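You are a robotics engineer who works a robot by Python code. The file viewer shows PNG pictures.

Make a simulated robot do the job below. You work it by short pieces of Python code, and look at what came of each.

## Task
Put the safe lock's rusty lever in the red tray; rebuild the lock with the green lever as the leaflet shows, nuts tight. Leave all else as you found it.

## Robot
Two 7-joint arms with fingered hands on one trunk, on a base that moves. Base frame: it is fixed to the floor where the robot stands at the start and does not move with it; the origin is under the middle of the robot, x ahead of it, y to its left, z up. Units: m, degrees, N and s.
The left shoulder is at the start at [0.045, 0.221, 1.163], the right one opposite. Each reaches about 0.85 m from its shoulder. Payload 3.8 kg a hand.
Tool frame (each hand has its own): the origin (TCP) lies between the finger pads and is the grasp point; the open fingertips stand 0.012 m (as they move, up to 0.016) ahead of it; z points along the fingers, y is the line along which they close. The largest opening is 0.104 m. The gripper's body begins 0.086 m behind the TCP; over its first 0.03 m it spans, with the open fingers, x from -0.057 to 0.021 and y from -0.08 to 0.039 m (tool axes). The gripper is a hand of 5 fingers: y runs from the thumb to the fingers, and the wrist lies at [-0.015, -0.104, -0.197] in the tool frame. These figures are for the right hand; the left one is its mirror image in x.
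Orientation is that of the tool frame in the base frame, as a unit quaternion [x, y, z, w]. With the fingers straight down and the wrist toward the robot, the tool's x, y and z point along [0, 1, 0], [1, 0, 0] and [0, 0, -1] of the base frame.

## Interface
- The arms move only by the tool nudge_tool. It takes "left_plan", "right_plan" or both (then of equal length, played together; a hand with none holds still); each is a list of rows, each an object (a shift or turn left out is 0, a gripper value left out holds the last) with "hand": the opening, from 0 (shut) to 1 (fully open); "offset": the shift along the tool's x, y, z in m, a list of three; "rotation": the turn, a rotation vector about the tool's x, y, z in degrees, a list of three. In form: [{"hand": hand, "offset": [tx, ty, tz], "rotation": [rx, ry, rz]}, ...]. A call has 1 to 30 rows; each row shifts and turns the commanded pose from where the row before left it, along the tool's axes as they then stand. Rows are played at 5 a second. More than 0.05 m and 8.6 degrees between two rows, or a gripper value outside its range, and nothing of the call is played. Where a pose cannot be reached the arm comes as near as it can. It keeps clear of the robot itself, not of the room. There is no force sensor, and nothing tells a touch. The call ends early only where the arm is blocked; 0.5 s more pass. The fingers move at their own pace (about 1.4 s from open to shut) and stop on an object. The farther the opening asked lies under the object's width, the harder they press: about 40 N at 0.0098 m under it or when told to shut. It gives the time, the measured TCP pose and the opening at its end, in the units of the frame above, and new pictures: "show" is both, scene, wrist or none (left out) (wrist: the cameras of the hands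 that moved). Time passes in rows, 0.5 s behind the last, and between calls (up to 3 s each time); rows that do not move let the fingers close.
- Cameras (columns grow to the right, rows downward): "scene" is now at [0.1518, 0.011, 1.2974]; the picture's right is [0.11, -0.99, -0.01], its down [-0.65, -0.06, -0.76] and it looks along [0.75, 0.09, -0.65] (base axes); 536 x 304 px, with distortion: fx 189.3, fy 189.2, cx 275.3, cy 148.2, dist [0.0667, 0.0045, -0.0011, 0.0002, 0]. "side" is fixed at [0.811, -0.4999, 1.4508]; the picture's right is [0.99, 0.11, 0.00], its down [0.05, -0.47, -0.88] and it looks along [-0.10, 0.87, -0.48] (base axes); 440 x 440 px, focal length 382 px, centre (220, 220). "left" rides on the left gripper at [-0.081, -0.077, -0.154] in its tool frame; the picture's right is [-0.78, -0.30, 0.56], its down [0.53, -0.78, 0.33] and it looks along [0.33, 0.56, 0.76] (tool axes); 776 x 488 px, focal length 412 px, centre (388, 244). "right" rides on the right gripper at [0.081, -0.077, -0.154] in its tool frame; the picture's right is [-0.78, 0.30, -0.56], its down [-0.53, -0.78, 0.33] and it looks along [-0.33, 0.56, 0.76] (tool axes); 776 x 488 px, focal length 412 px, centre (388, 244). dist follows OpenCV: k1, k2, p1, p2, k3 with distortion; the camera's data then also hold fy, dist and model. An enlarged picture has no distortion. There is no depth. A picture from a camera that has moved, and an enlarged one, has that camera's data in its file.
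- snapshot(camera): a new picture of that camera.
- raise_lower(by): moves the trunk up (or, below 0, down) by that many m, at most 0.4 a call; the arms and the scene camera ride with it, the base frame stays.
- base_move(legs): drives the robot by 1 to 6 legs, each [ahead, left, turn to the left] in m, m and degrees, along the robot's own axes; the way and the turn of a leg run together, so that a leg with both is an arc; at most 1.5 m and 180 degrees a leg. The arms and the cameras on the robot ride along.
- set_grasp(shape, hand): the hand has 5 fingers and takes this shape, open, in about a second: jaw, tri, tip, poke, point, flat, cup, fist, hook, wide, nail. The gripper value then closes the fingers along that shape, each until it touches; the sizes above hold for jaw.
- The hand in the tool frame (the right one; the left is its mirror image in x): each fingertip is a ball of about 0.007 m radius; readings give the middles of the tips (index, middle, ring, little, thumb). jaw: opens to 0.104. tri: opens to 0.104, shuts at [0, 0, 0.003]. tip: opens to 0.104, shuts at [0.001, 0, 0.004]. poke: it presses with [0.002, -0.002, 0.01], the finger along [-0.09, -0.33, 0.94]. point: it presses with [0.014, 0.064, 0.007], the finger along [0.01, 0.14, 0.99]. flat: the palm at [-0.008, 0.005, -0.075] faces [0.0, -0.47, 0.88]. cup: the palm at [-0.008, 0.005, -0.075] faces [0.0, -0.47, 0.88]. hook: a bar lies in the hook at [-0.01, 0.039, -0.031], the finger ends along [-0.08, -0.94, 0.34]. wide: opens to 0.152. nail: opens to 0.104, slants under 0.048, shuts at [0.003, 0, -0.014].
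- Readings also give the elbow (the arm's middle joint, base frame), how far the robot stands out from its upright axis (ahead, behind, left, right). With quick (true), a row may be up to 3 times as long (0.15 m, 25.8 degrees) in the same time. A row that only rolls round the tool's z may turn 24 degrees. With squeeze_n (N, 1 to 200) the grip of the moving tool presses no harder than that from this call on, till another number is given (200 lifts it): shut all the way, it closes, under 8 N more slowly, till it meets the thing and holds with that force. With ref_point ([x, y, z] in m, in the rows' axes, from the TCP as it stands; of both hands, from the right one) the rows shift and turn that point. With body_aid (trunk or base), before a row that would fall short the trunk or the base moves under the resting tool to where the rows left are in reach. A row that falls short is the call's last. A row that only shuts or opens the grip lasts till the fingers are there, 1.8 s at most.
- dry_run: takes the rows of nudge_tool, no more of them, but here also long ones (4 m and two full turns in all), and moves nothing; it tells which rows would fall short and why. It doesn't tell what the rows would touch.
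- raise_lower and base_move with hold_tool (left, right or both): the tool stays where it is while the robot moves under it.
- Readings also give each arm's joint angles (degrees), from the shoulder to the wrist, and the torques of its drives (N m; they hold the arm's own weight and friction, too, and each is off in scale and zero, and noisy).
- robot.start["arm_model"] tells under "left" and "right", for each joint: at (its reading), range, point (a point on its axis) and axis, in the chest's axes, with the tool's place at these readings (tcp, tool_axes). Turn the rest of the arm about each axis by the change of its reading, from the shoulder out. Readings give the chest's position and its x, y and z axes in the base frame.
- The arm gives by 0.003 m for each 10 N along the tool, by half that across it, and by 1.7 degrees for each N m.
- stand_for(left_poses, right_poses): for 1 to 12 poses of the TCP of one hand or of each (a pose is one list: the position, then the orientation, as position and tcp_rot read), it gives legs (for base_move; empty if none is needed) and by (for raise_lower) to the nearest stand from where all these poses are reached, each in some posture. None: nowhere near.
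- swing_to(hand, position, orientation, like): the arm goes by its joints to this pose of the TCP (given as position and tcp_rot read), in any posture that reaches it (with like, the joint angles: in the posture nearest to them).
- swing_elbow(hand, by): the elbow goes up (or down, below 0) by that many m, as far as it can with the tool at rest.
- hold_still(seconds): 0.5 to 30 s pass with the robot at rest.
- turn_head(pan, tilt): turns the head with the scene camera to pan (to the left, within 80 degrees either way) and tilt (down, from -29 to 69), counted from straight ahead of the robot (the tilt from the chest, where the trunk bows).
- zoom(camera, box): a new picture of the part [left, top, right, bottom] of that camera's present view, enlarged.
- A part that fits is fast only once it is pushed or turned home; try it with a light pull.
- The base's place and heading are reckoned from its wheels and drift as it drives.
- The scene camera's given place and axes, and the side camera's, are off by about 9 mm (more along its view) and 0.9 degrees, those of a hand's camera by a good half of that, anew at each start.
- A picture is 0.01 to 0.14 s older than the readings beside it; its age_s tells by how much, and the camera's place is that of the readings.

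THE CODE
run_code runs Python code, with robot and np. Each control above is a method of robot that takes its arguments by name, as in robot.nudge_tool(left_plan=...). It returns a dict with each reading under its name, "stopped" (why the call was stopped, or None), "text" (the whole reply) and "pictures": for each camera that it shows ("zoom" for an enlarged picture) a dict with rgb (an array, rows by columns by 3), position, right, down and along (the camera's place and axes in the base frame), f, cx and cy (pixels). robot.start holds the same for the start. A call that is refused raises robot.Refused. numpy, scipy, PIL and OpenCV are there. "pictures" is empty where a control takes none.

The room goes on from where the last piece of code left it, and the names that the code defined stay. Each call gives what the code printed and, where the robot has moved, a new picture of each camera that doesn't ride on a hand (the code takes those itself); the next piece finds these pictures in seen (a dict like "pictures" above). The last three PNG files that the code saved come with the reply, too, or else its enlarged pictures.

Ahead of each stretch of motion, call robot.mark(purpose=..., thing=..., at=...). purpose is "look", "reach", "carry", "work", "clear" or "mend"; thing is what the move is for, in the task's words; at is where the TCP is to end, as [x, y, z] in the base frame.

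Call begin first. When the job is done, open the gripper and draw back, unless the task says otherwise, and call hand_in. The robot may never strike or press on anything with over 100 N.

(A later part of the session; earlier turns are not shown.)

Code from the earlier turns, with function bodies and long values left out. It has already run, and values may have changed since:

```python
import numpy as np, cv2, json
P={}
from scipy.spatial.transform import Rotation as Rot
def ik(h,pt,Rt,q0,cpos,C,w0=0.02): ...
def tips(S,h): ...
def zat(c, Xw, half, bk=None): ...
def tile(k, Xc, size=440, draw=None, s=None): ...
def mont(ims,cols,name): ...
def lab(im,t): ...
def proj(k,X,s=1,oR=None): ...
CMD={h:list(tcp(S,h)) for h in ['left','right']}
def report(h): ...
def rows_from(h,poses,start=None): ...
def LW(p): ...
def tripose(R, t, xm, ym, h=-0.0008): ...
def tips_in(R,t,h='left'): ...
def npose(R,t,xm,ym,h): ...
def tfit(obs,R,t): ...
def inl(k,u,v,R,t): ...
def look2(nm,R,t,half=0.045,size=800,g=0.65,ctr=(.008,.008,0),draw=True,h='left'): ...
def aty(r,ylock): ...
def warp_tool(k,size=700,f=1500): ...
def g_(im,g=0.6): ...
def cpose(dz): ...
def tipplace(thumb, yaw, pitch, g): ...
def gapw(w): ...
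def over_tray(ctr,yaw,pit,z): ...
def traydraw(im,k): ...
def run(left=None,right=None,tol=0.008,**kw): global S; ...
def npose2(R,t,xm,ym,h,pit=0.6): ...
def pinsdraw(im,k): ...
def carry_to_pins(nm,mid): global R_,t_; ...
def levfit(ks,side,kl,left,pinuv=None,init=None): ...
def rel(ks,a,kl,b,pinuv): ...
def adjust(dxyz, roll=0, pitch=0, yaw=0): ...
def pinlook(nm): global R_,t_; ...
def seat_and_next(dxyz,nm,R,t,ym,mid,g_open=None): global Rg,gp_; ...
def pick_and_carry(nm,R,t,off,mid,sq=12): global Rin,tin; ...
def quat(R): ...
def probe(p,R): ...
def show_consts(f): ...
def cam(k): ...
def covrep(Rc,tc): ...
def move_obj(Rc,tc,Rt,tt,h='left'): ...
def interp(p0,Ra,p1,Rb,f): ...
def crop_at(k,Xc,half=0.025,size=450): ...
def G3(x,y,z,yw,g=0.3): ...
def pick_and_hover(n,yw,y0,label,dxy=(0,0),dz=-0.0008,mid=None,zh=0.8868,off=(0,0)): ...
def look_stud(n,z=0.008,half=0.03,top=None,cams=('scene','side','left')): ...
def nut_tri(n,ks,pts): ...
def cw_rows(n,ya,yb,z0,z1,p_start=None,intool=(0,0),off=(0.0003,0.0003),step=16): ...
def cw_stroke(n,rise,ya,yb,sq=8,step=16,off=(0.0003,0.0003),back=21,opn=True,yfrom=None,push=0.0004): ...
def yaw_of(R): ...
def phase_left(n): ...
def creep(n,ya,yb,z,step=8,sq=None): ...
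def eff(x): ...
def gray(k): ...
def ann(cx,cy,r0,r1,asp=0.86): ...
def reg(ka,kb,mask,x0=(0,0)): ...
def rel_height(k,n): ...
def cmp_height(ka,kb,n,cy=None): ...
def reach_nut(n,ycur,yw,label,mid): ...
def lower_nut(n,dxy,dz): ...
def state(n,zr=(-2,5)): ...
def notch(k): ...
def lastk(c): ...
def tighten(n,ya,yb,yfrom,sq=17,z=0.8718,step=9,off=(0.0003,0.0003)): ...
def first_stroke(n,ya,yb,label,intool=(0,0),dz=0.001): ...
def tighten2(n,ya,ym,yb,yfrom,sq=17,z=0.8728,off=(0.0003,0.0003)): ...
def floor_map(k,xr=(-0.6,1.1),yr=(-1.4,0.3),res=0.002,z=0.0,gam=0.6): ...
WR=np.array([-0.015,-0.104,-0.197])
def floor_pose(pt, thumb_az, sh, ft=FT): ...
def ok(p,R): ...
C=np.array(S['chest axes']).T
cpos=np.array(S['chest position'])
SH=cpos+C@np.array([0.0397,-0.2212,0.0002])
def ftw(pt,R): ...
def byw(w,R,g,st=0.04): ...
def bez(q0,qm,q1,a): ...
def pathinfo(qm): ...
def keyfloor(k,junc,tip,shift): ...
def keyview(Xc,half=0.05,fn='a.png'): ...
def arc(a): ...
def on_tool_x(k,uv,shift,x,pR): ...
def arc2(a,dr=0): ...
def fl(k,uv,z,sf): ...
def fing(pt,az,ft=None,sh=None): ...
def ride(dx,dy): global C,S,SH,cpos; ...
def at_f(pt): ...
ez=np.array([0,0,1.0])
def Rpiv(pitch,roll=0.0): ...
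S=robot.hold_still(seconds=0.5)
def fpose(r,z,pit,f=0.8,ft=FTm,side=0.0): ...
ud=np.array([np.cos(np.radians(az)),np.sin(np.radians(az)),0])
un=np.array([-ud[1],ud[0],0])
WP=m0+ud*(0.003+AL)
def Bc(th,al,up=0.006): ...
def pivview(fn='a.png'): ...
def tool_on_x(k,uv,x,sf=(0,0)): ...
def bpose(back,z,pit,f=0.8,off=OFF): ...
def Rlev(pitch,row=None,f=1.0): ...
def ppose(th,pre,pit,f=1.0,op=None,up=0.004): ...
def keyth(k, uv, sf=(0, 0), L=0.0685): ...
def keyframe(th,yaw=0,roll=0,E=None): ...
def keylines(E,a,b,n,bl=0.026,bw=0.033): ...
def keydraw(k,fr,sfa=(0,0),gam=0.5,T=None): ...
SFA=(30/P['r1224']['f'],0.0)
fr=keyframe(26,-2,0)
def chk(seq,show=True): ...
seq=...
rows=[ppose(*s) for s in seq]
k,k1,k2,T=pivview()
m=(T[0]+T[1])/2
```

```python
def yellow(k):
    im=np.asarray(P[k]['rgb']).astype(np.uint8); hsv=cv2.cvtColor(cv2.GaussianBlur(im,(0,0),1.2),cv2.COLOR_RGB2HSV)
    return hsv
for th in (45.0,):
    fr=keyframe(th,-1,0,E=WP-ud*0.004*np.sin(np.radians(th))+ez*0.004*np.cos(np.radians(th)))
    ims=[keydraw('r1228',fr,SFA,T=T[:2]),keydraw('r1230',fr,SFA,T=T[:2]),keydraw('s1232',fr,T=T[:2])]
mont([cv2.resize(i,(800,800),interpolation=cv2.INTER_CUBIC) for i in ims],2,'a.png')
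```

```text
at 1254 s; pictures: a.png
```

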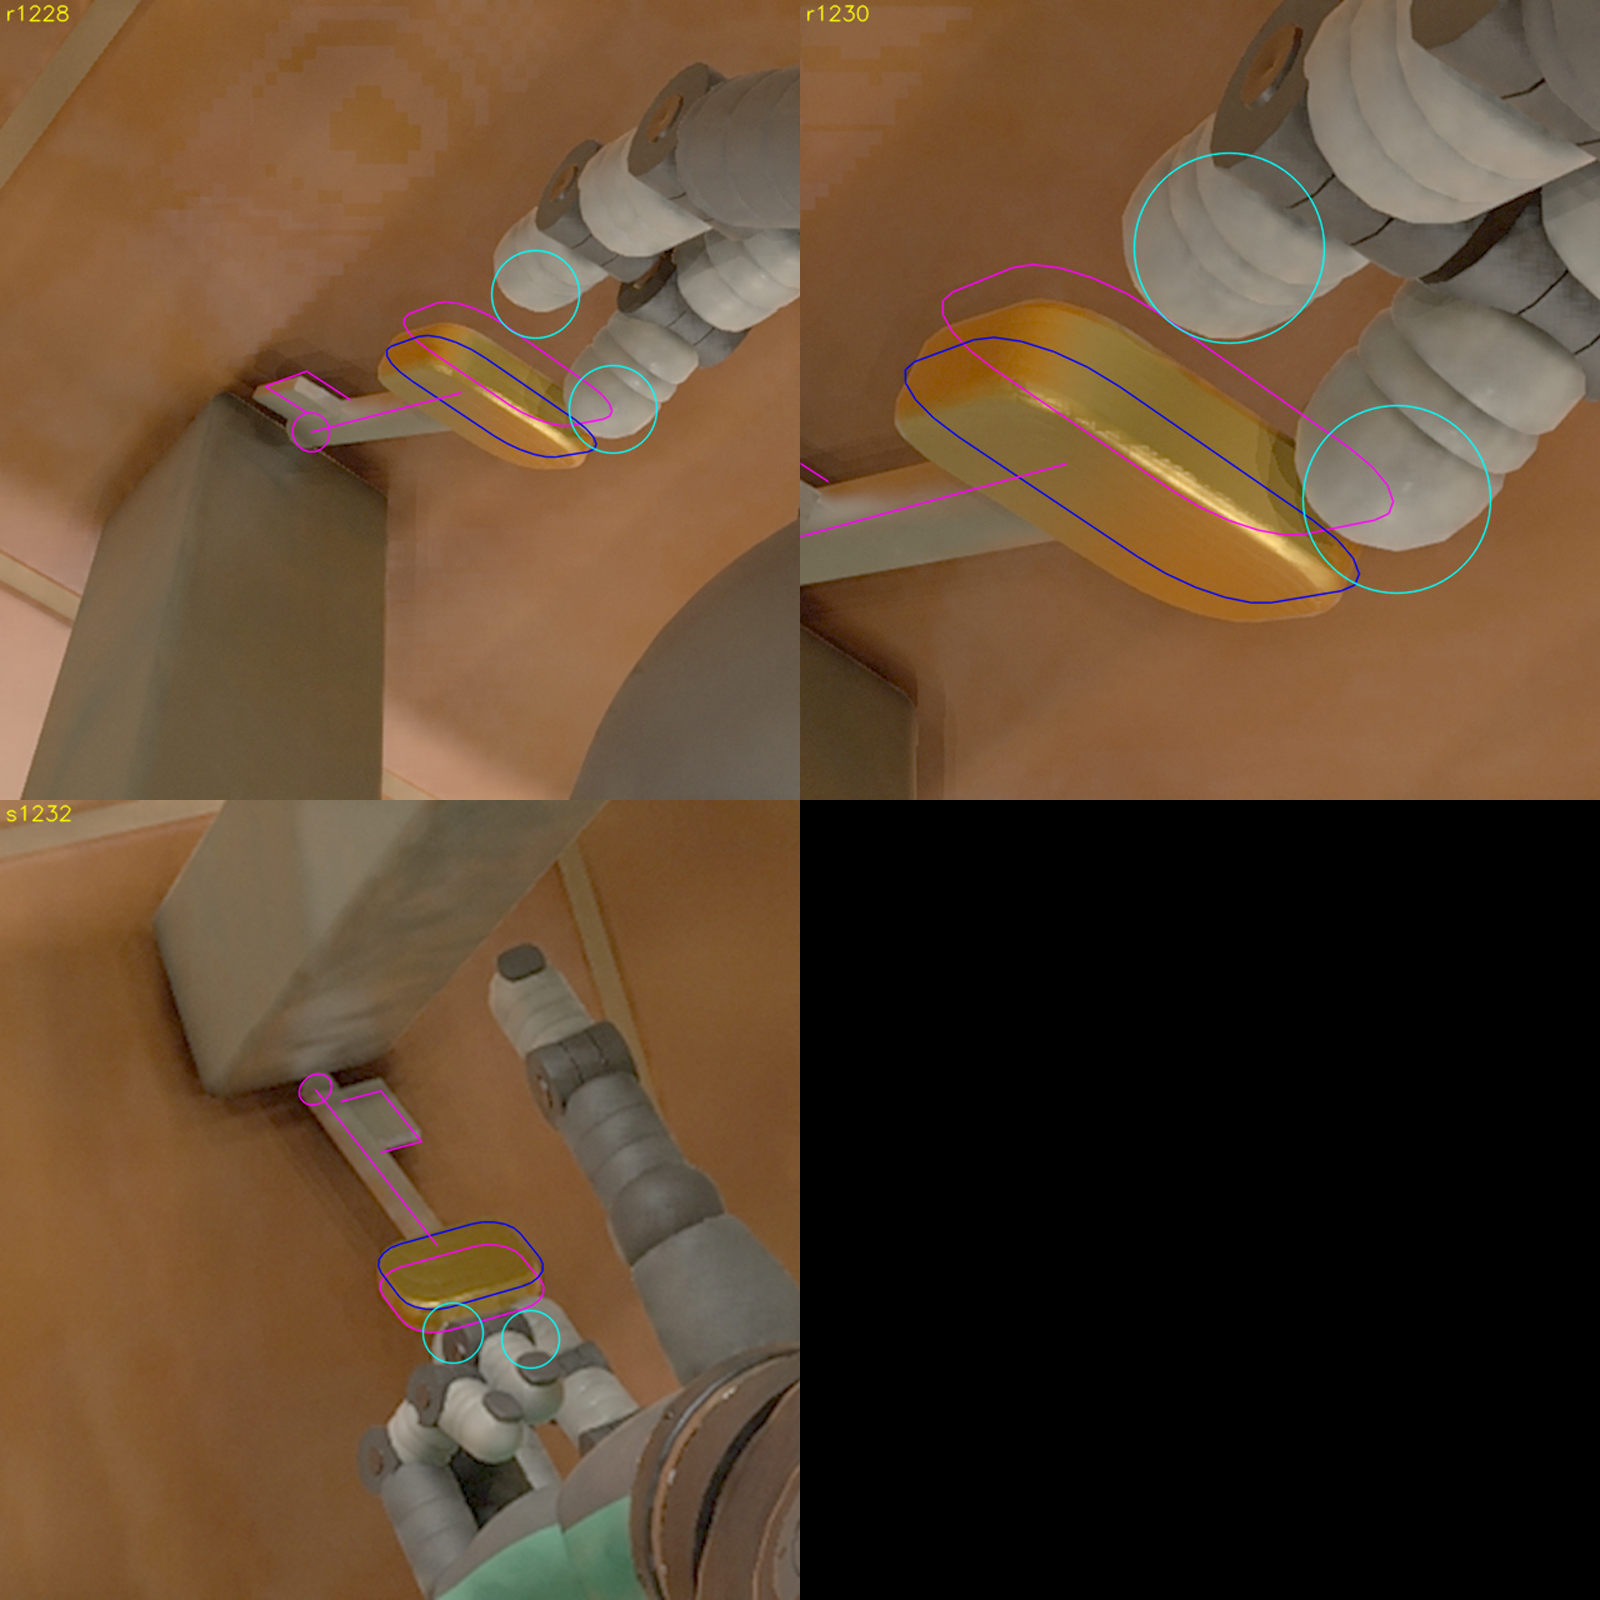

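```python
k,k1,k2,T=pivview()
```

```text
tips [[0.009, 0.0542, 0.0021], [-0.0093, 0.0456, 0.0031]] [0.0001, -0.049, 0.0044] mid [ 0.6289 -0.5739  0.0715]
at 1255 s; pictures: a.png
```

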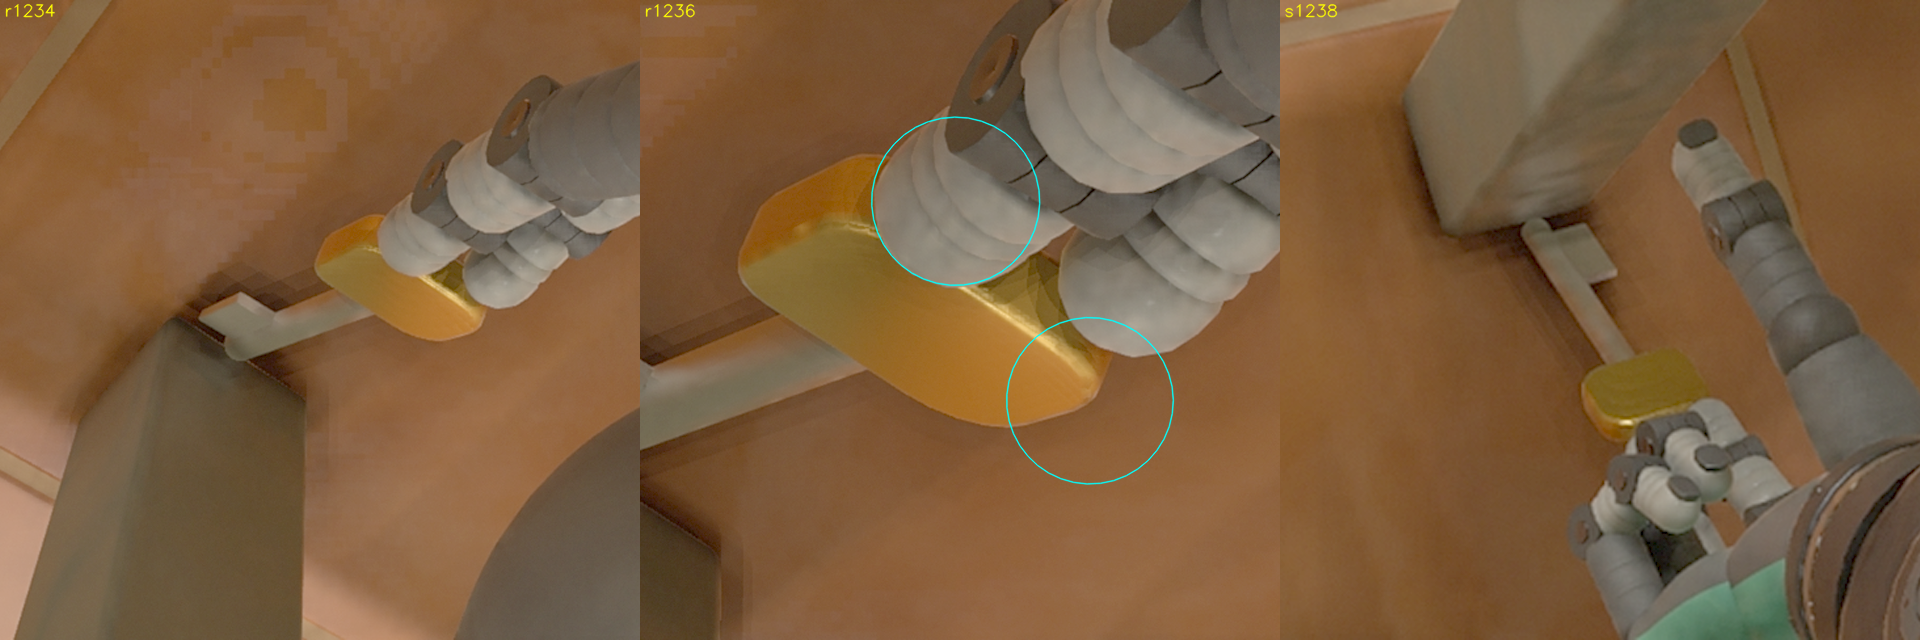

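```python
S=robot.hold_still(seconds=0.5); report('right')
T=tips(S,'right'); m=(T[0]+T[1])/2; print(S['right_fingertips'],np.round(T[:2],4))
def polar(x,th):
    t=np.radians(th); E=WP-ud*0.004*np.sin(t)+ez*0.004*np.cos(t); v=x-E
    return np.round([v@(-np.cos(t)*ud+np.sin(t)*ez),v@(np.sin(t)*ud+np.cos(t)*ez),v@un],4)
def pv2(th,yaw=-1,roll=0):
    T=tips(S,'right'); m=(T[0]+T[1])/2
    k=zat('right',(m+WP)/2+(m-WP)*0.1,0.06); tile(k,None,800); k1=zat('right',m+(WP-m)*0.1,0.028); tile(k1,None,800); k2=zat('scene',(m+WP)/2,0.08); tile(k2,None,800)
    pd(k,k1,k2,th,yaw,roll); return k,k1,k2
def pd(k,k1,k2,th,yaw=-1,roll=0):
    T=tips(S,'right'); t=np.radians(th); fr=keyframe(th,yaw,roll,E=WP-ud*0.004*np.sin(t)+ez*0.004*np.cos(t))
    mont([keydraw(k,fr,SFA,T=T[:2]),keydraw(k1,fr,SFA,T=T[:2]),keydraw(k2,fr,T=T[[0,1,4]]),np.ascontiguousarray(g_(np.asarray(P[k1]['rgb']).astype(np.uint8),0.5))],2,'a.png')
    print('al,up,side',[polar(x,th) for x in T[[0,1,4]]])
ks=pv2(40)
```

```text
right t=1255.1 cmd=[ 0.6556 -0.5717  0.1157] err_mm=[-7.8 -2.7 -0.7] err_deg=[0.11 1.61 0.43] w=0.0891 q=[2.2, -0.8, 17.8, 58.8, 43.2, -13.0, 139.9] tq=[3.59, 3.63, 2.4, 8.32, 0.11, 2.41, 0.02] stopped=None
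[[0.0085, 0.0499, 0.0038], [-0.0093, 0.0516, 0.004], [-0.0255, -0.0079, -0.0555], [-0.036, -0.0088, -0.062], [0.0004, -0.0509, 0.0029]] [[ 0.6257 -0.5839  0.0703]
 [ 0.6233 -0.5662  0.0692]]
al,up,side [array([ 0.1025,  0.0018, -0.0103]), array([0.1027, 0.0001, 0.0075]), array([ 0.1184,  0.1014, -0.0027])]
at 1256 s; pictures: scene, side, a.png
```

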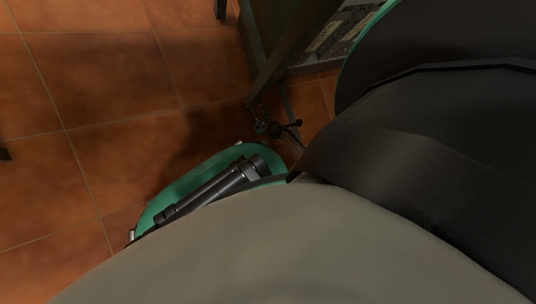

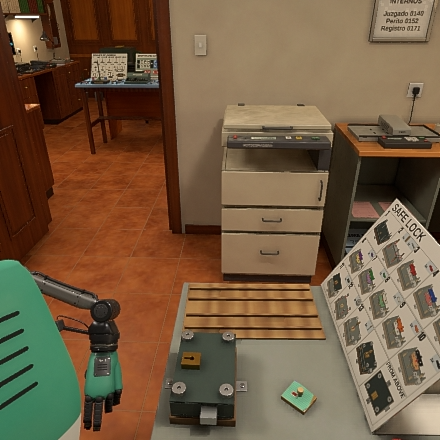

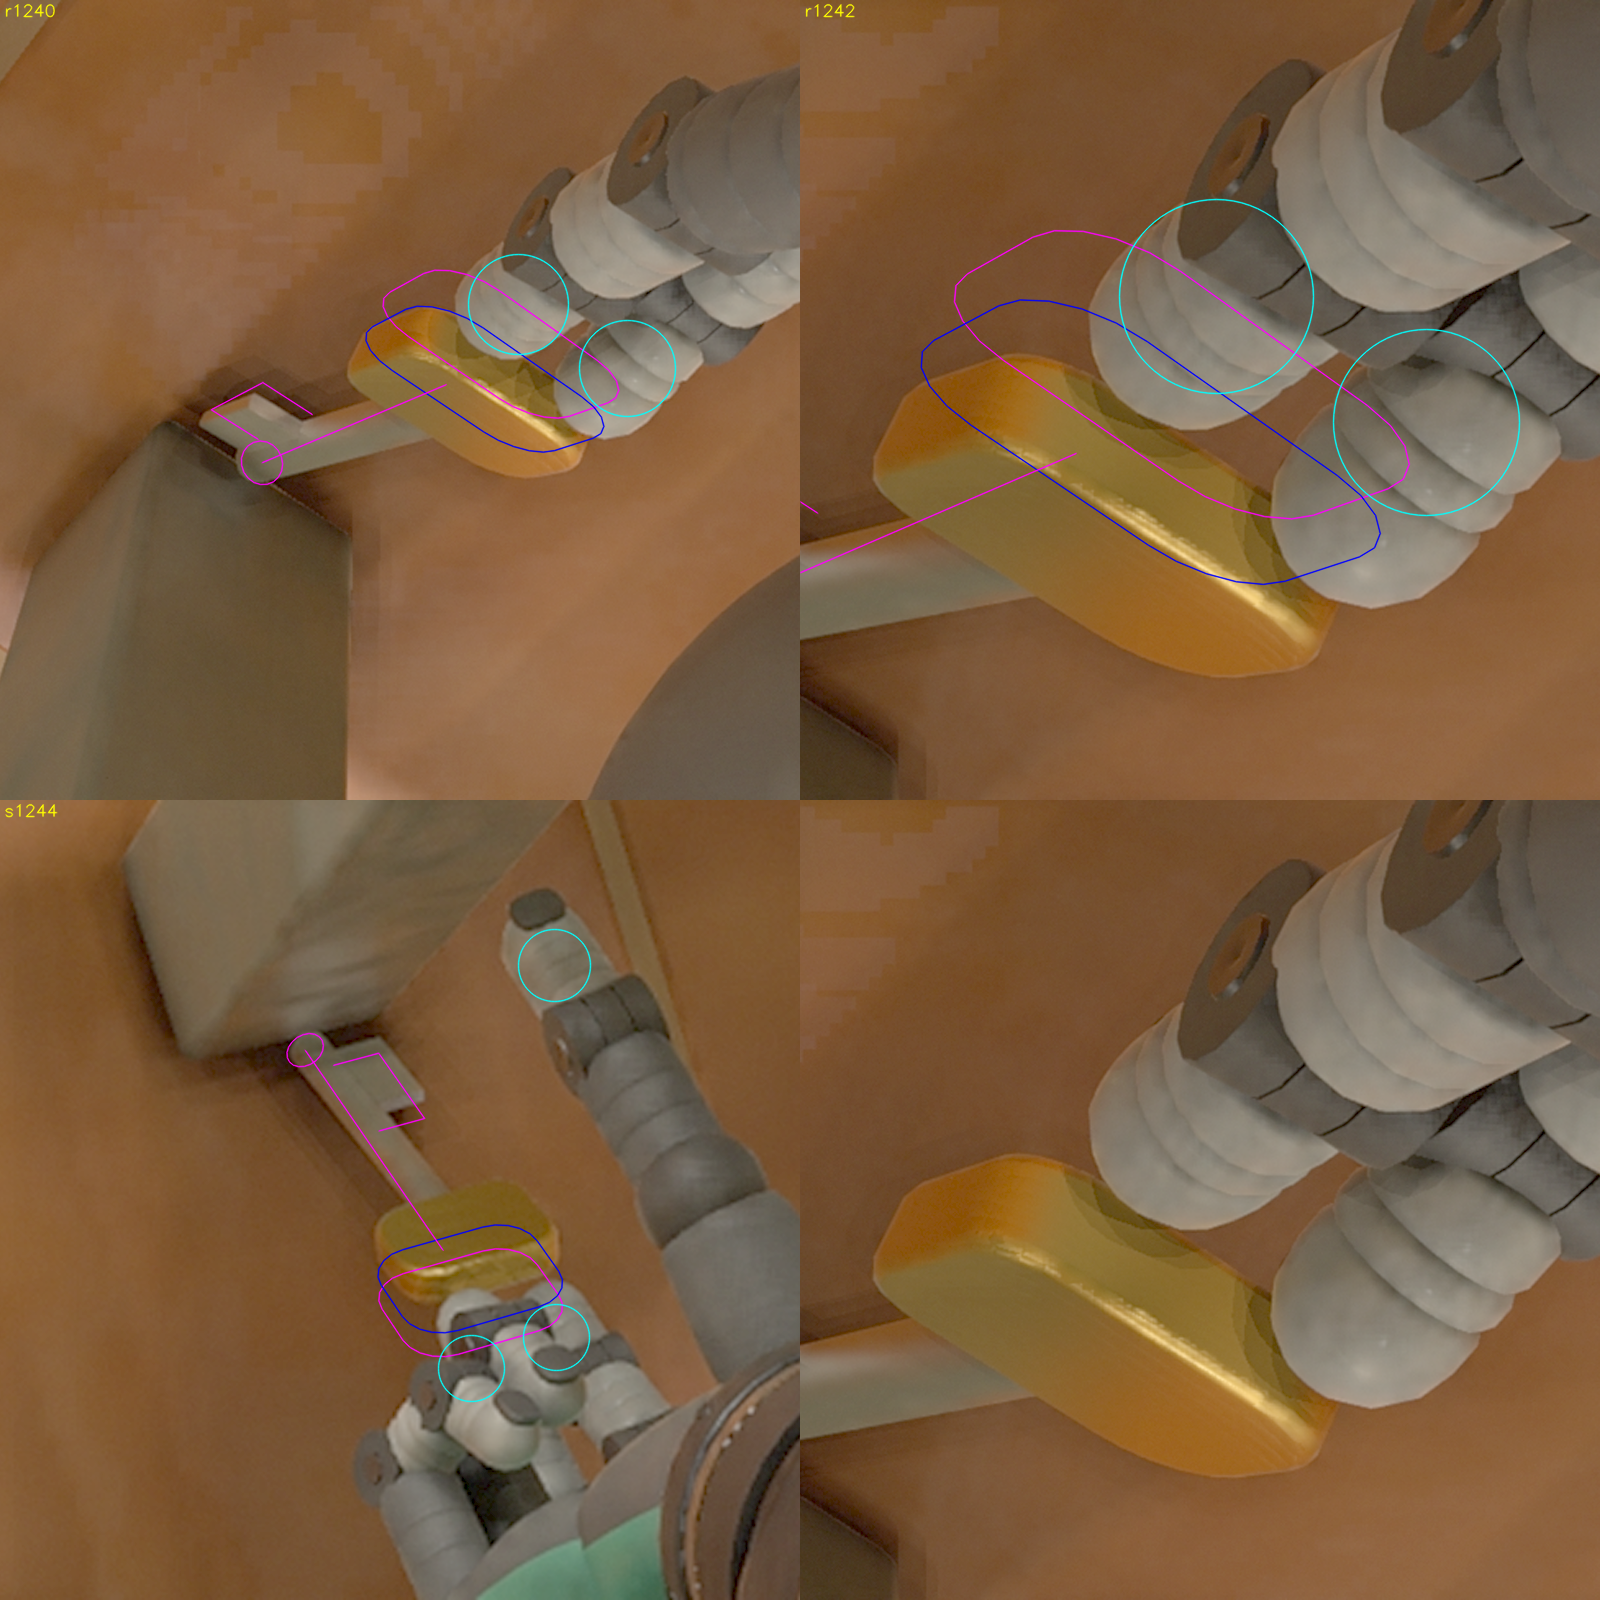

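```python
seq=[(43,0.0055,60,1.0,0.082),(45,0.0057,60,1.0,0.077),(47.3,0.006,60,1.0,0.072),(49.6,0.0064,60,1.0,0.067),(51.8,0.007,60,1.0,0.062),(53.7,0.0076,60,1.0,0.057),(55,0.008,60,1.0,0.053)]
rows=[ppose(*s) for s in seq]
robot.mark(purpose='mend',thing='key on the floor',at=[float(x) for x in rows[-1][0]])
run(right=rows,tol=0.02)
print(S['right_fingertips']); ks=pv2(60)
```

```text
right t=1257.7 cmd=[ 0.665  -0.571   0.1123] err_mm=[ 0.8 -0.3  0.5] err_deg=[0.06 0.19 0.44] w=0.0485 q=[4.3, 0.3, 16.6, 56.7, 44.9, -11.3, 139.4] tq=[-0.49, 2.35, 2.75, 4.05, -0.18, 0.46, 0.08] stopped=None
[[0.0086, 0.0333, 0.0041], [-0.009, 0.0279, 0.0029], [-0.0251, -0.0072, -0.0564], [-0.036, -0.0088, -0.062], [0.0003, -0.032, 0.0031]]
al,up,side [array([ 0.0934, -0.0022, -0.0086]), array([0.0977, 0.0016, 0.0089]), array([ 0.127 ,  0.0538, -0.0005])]
at 1258 s; pictures: scene, side, a.png
```

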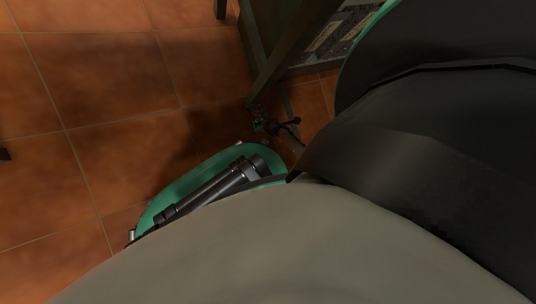

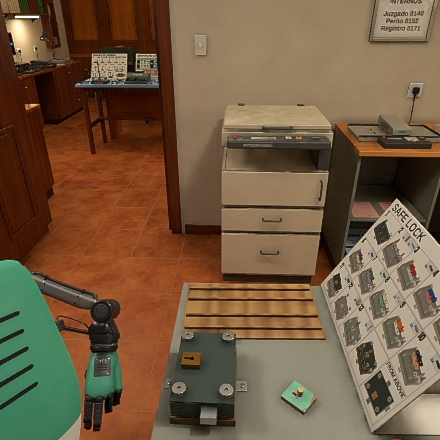

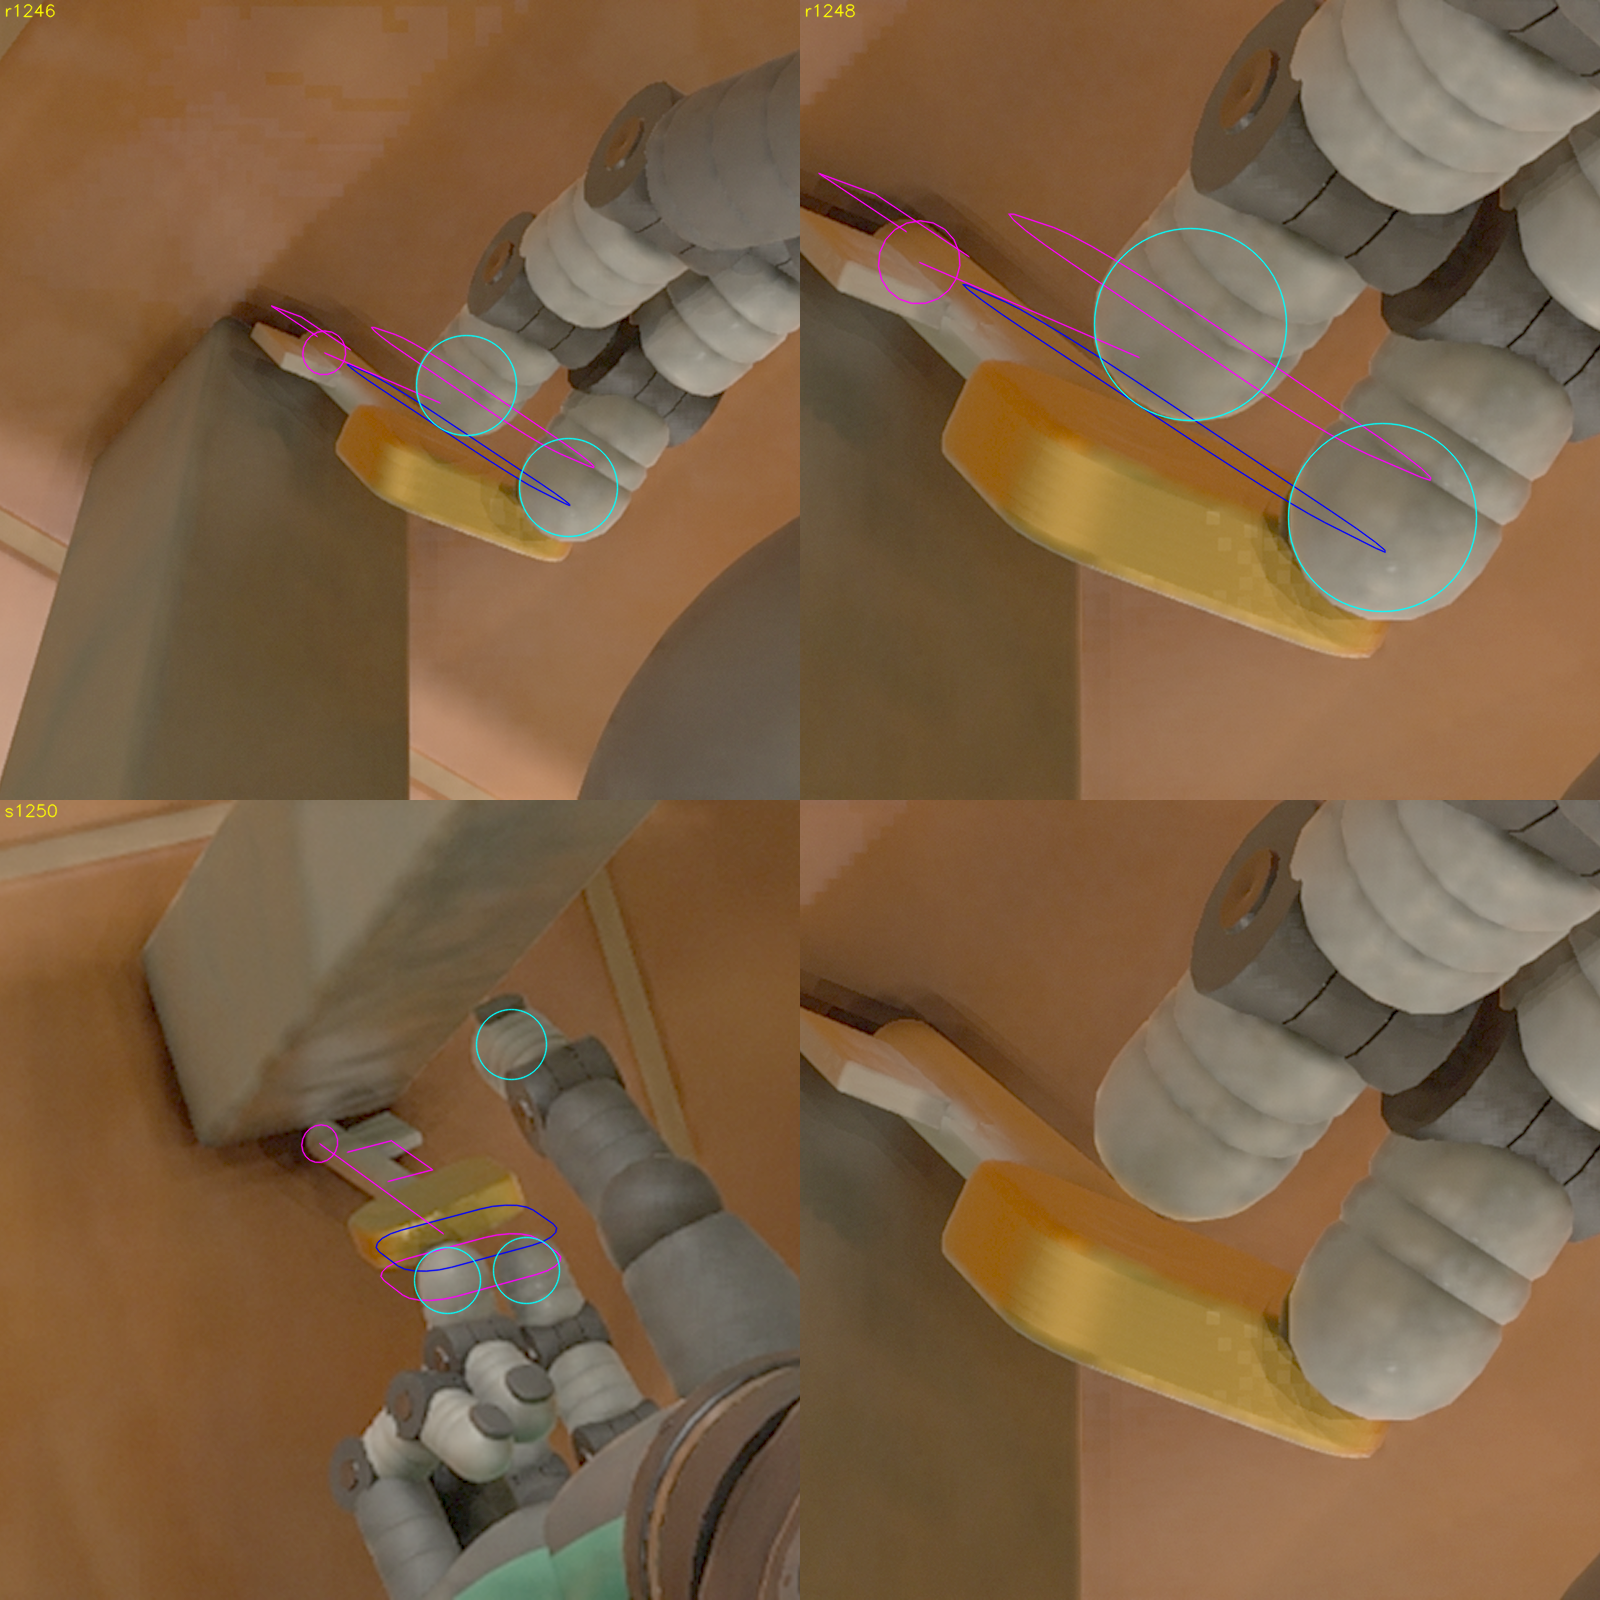

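```python
ks=pv2(66,1.5,10); print(ks)
```

```text
al,up,side [array([ 0.0929, -0.0116, -0.0086]), array([ 0.0976, -0.0083,  0.0089]), array([ 0.1322,  0.0406, -0.0005])]
('r1252', 'r1254', 's1256')
at 1258 s; pictures: a.png
```

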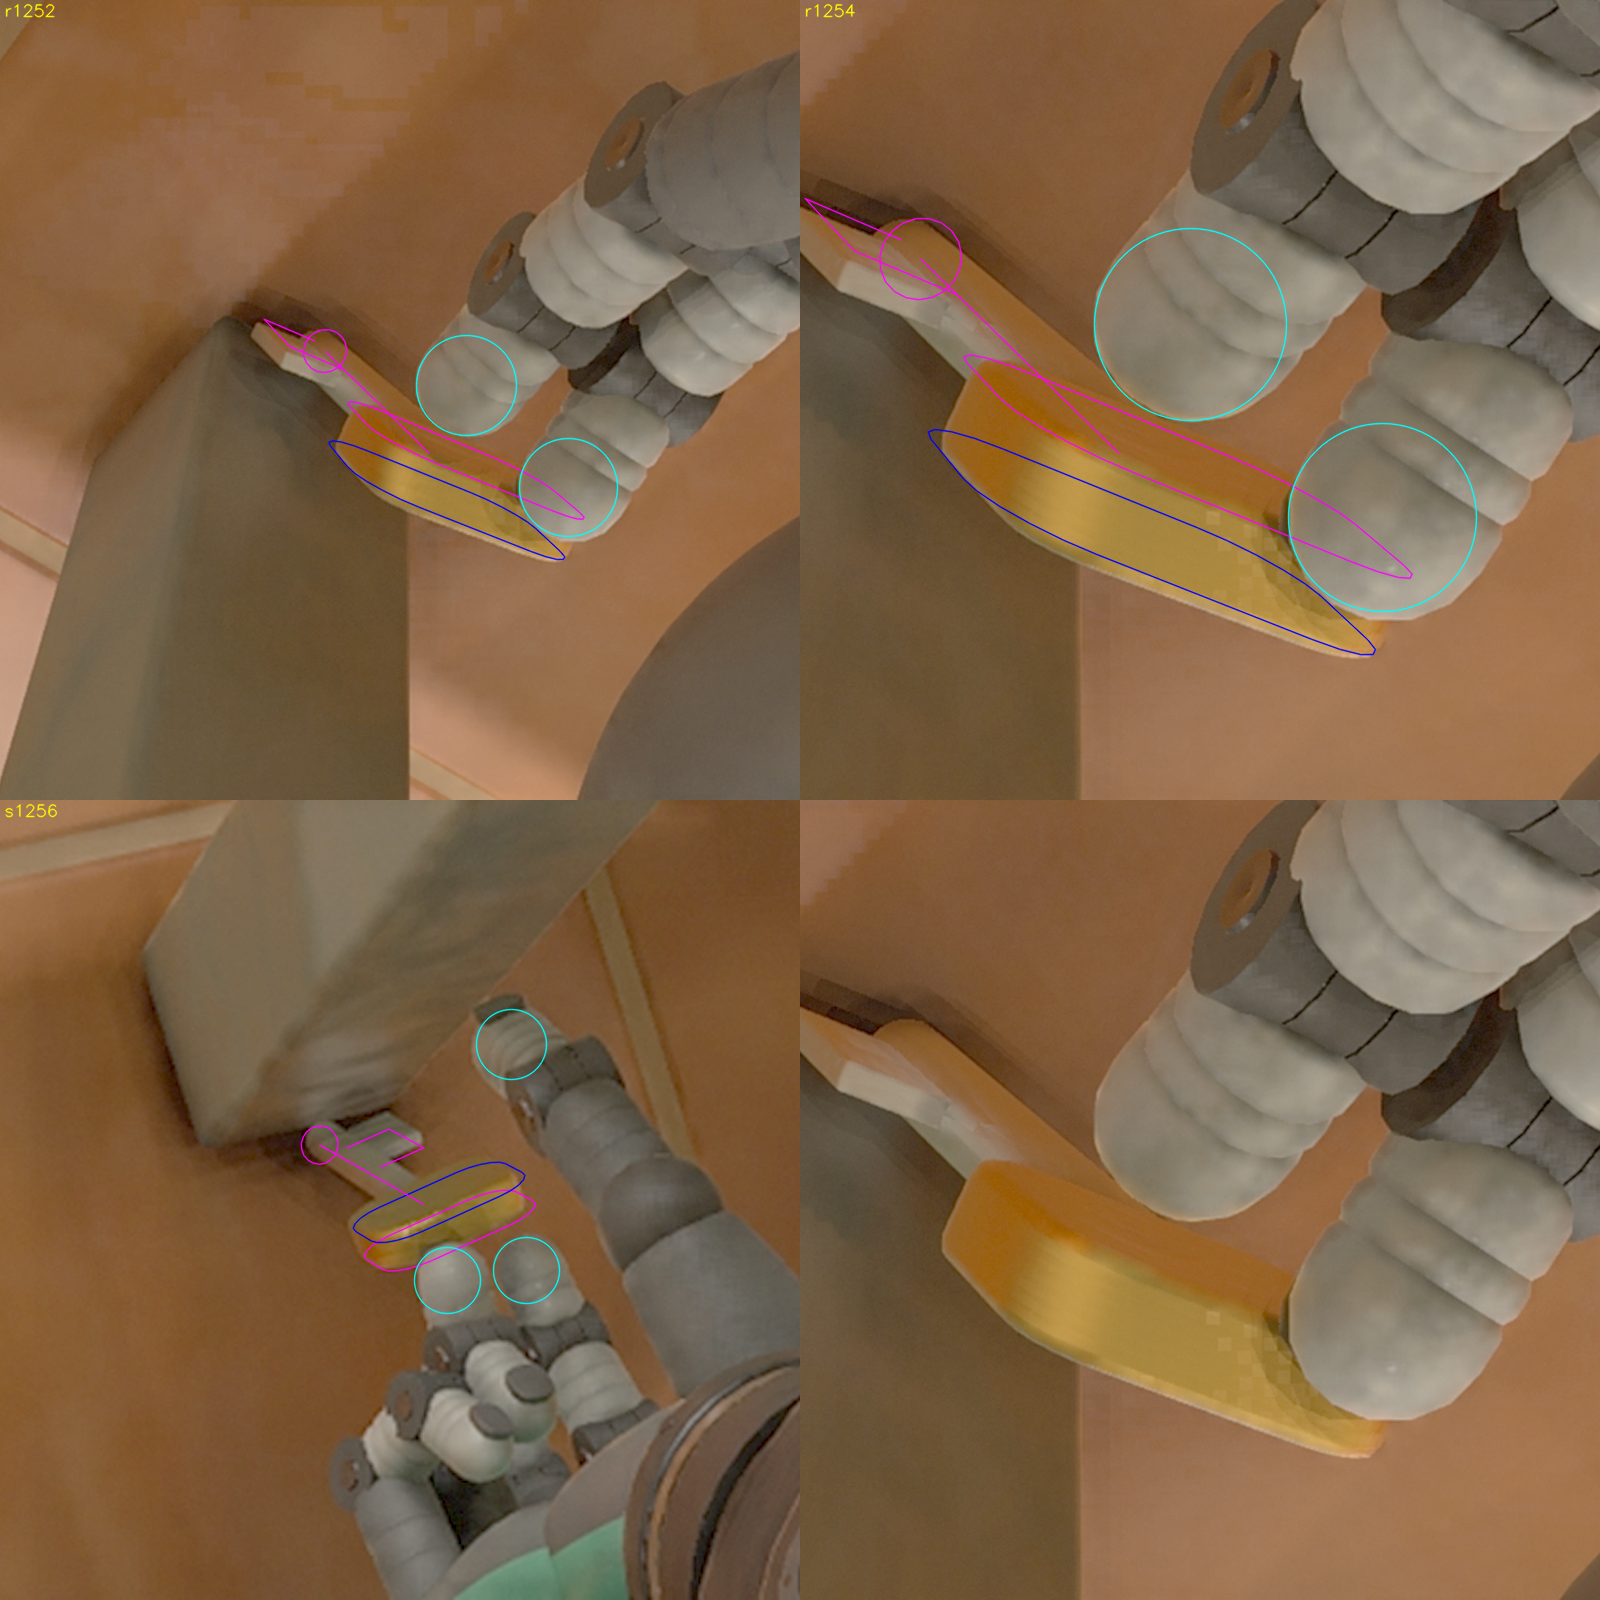

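```python
p0,R0_=CMD['right']
dv=ud*0.002-ez*0.008
rows=[(p0+dv*f,R0_,None) for f in (0.15,0.4,0.65,0.87,1.0)]
robot.mark(purpose='mend',thing='key on the floor',at=[float(x) for x in rows[-1][0]])
run(right=rows,tol=0.02)
print(S['right_fingertips']); ks=pv2(66,1.5,5)
```

```text
right t=1259.2 cmd=[ 0.667  -0.5709  0.1043] err_mm=[-7.2 -1.7  2.5] err_deg=[0.18 0.85 0.35] w=0.05 q=[5.0, 1.8, 14.5, 53.9, 47.8, -10.1, 138.7] tq=[3.38, 3.73, 2.56, 5.73, -0.19, 0.87, 0.11] stopped=None
[[0.0086, 0.0333, 0.0041], [-0.0091, 0.0245, 0.0002], [-0.0251, -0.0072, -0.0564], [-0.036, -0.0088, -0.062], [-0.0004, -0.0338, 0.003]]
al,up,side [array([ 0.0902, -0.0199, -0.0094]), array([ 0.099 , -0.0152,  0.0081]), array([ 0.13  ,  0.0342, -0.0008])]
at 1259 s; pictures: scene, side, a.png
```

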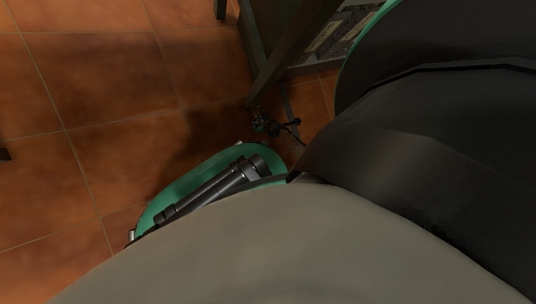

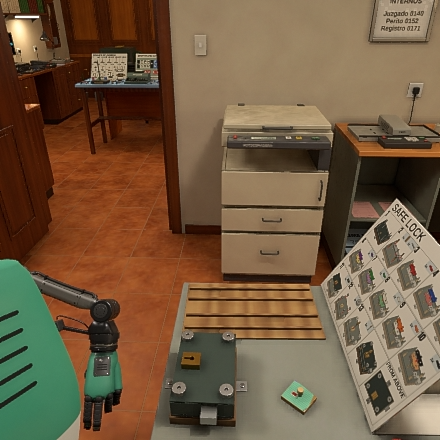

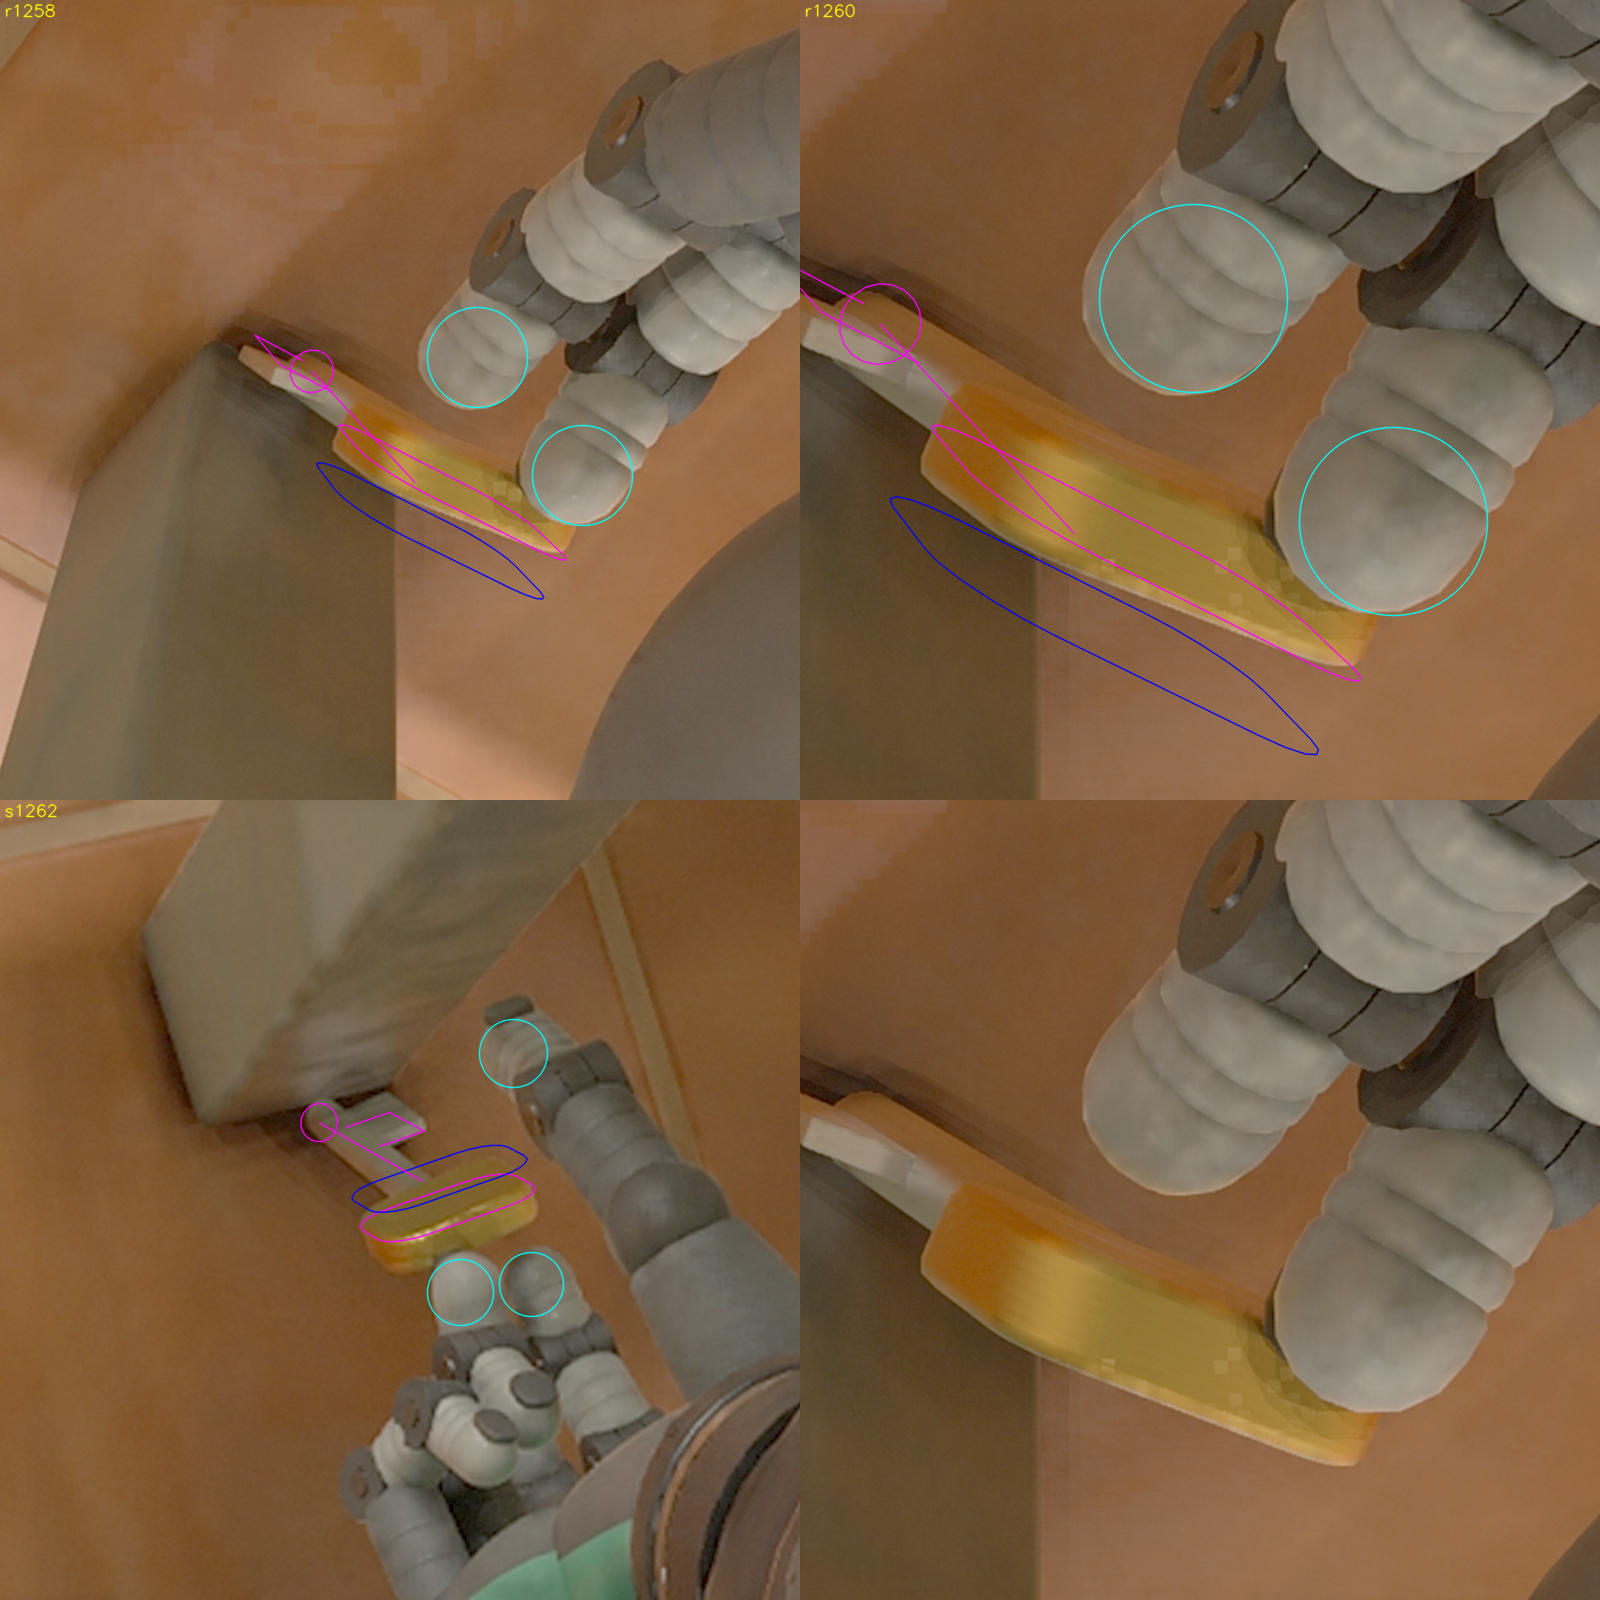

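```python
def FTo(op): return np.array([-0.0004,0.0073+op/2,0.0036])
def brow(B,pit,op):
    R=Rlev(pit); return np.array(B)-R@FTo(op),R,op/0.104
B0=CMD['right'][0]+CMD['right'][1]@FTo(0.053); print(B0,polar(B0,66))
B1=B0+ud*0.009+ez*0.002
fs=[0.12,0.32,0.54,0.76,0.92,1.0]; ops=[0.049,0.045,0.041,0.037,0.033,0.033]
rows=[brow(B0+(B1-B0)*f,60,o) for f,o in zip(fs,ops)]
p,R,_=rows[-1]; print(B1,polar(B1,70),'thumb',p+R@np.array([0,-0.0073-0.0165,0.003]))
robot.mark(purpose='mend',thing='key on the floor',at=[float(x) for x in rows[-1][0]])
run(right=rows,tol=0.02)
print(S['right_fingertips']); ks=pv2(70,1.5,5)
```

```text
[ 0.6531 -0.571   0.0733] [ 0.085  -0.0148  0.0008]
[ 0.6621 -0.5705  0.0753] [ 0.0828 -0.0113  0.0008] thumb [ 0.6854 -0.5697  0.1168]
right t=1260.8 cmd=[ 0.6709 -0.5706  0.0977] err_mm=[ 1.4 -1.5 -0.2] err_deg=[0.03 0.08 0.33] w=0.0332 q=[8.2, 5.1, 9.0, 48.4, 54.0, -6.3, 137.8] tq=[-1.01, 2.73, 2.45, 3.59, -0.2, 0.36, 0.13] stopped=None
[[0.008, 0.0225, 0.0043], [-0.0081, 0.0226, 0.0037], [-0.0251, -0.0065, -0.0549], [-0.0369, -0.0072, -0.0615], [0.0007, -0.0244, 0.0024]]
al,up,side [array([ 0.0823, -0.0087, -0.0092]), array([ 0.0831, -0.0094,  0.0069]), array([ 0.114 ,  0.026 , -0.0021])]
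at 1261 s; pictures: scene, side, a.png
```

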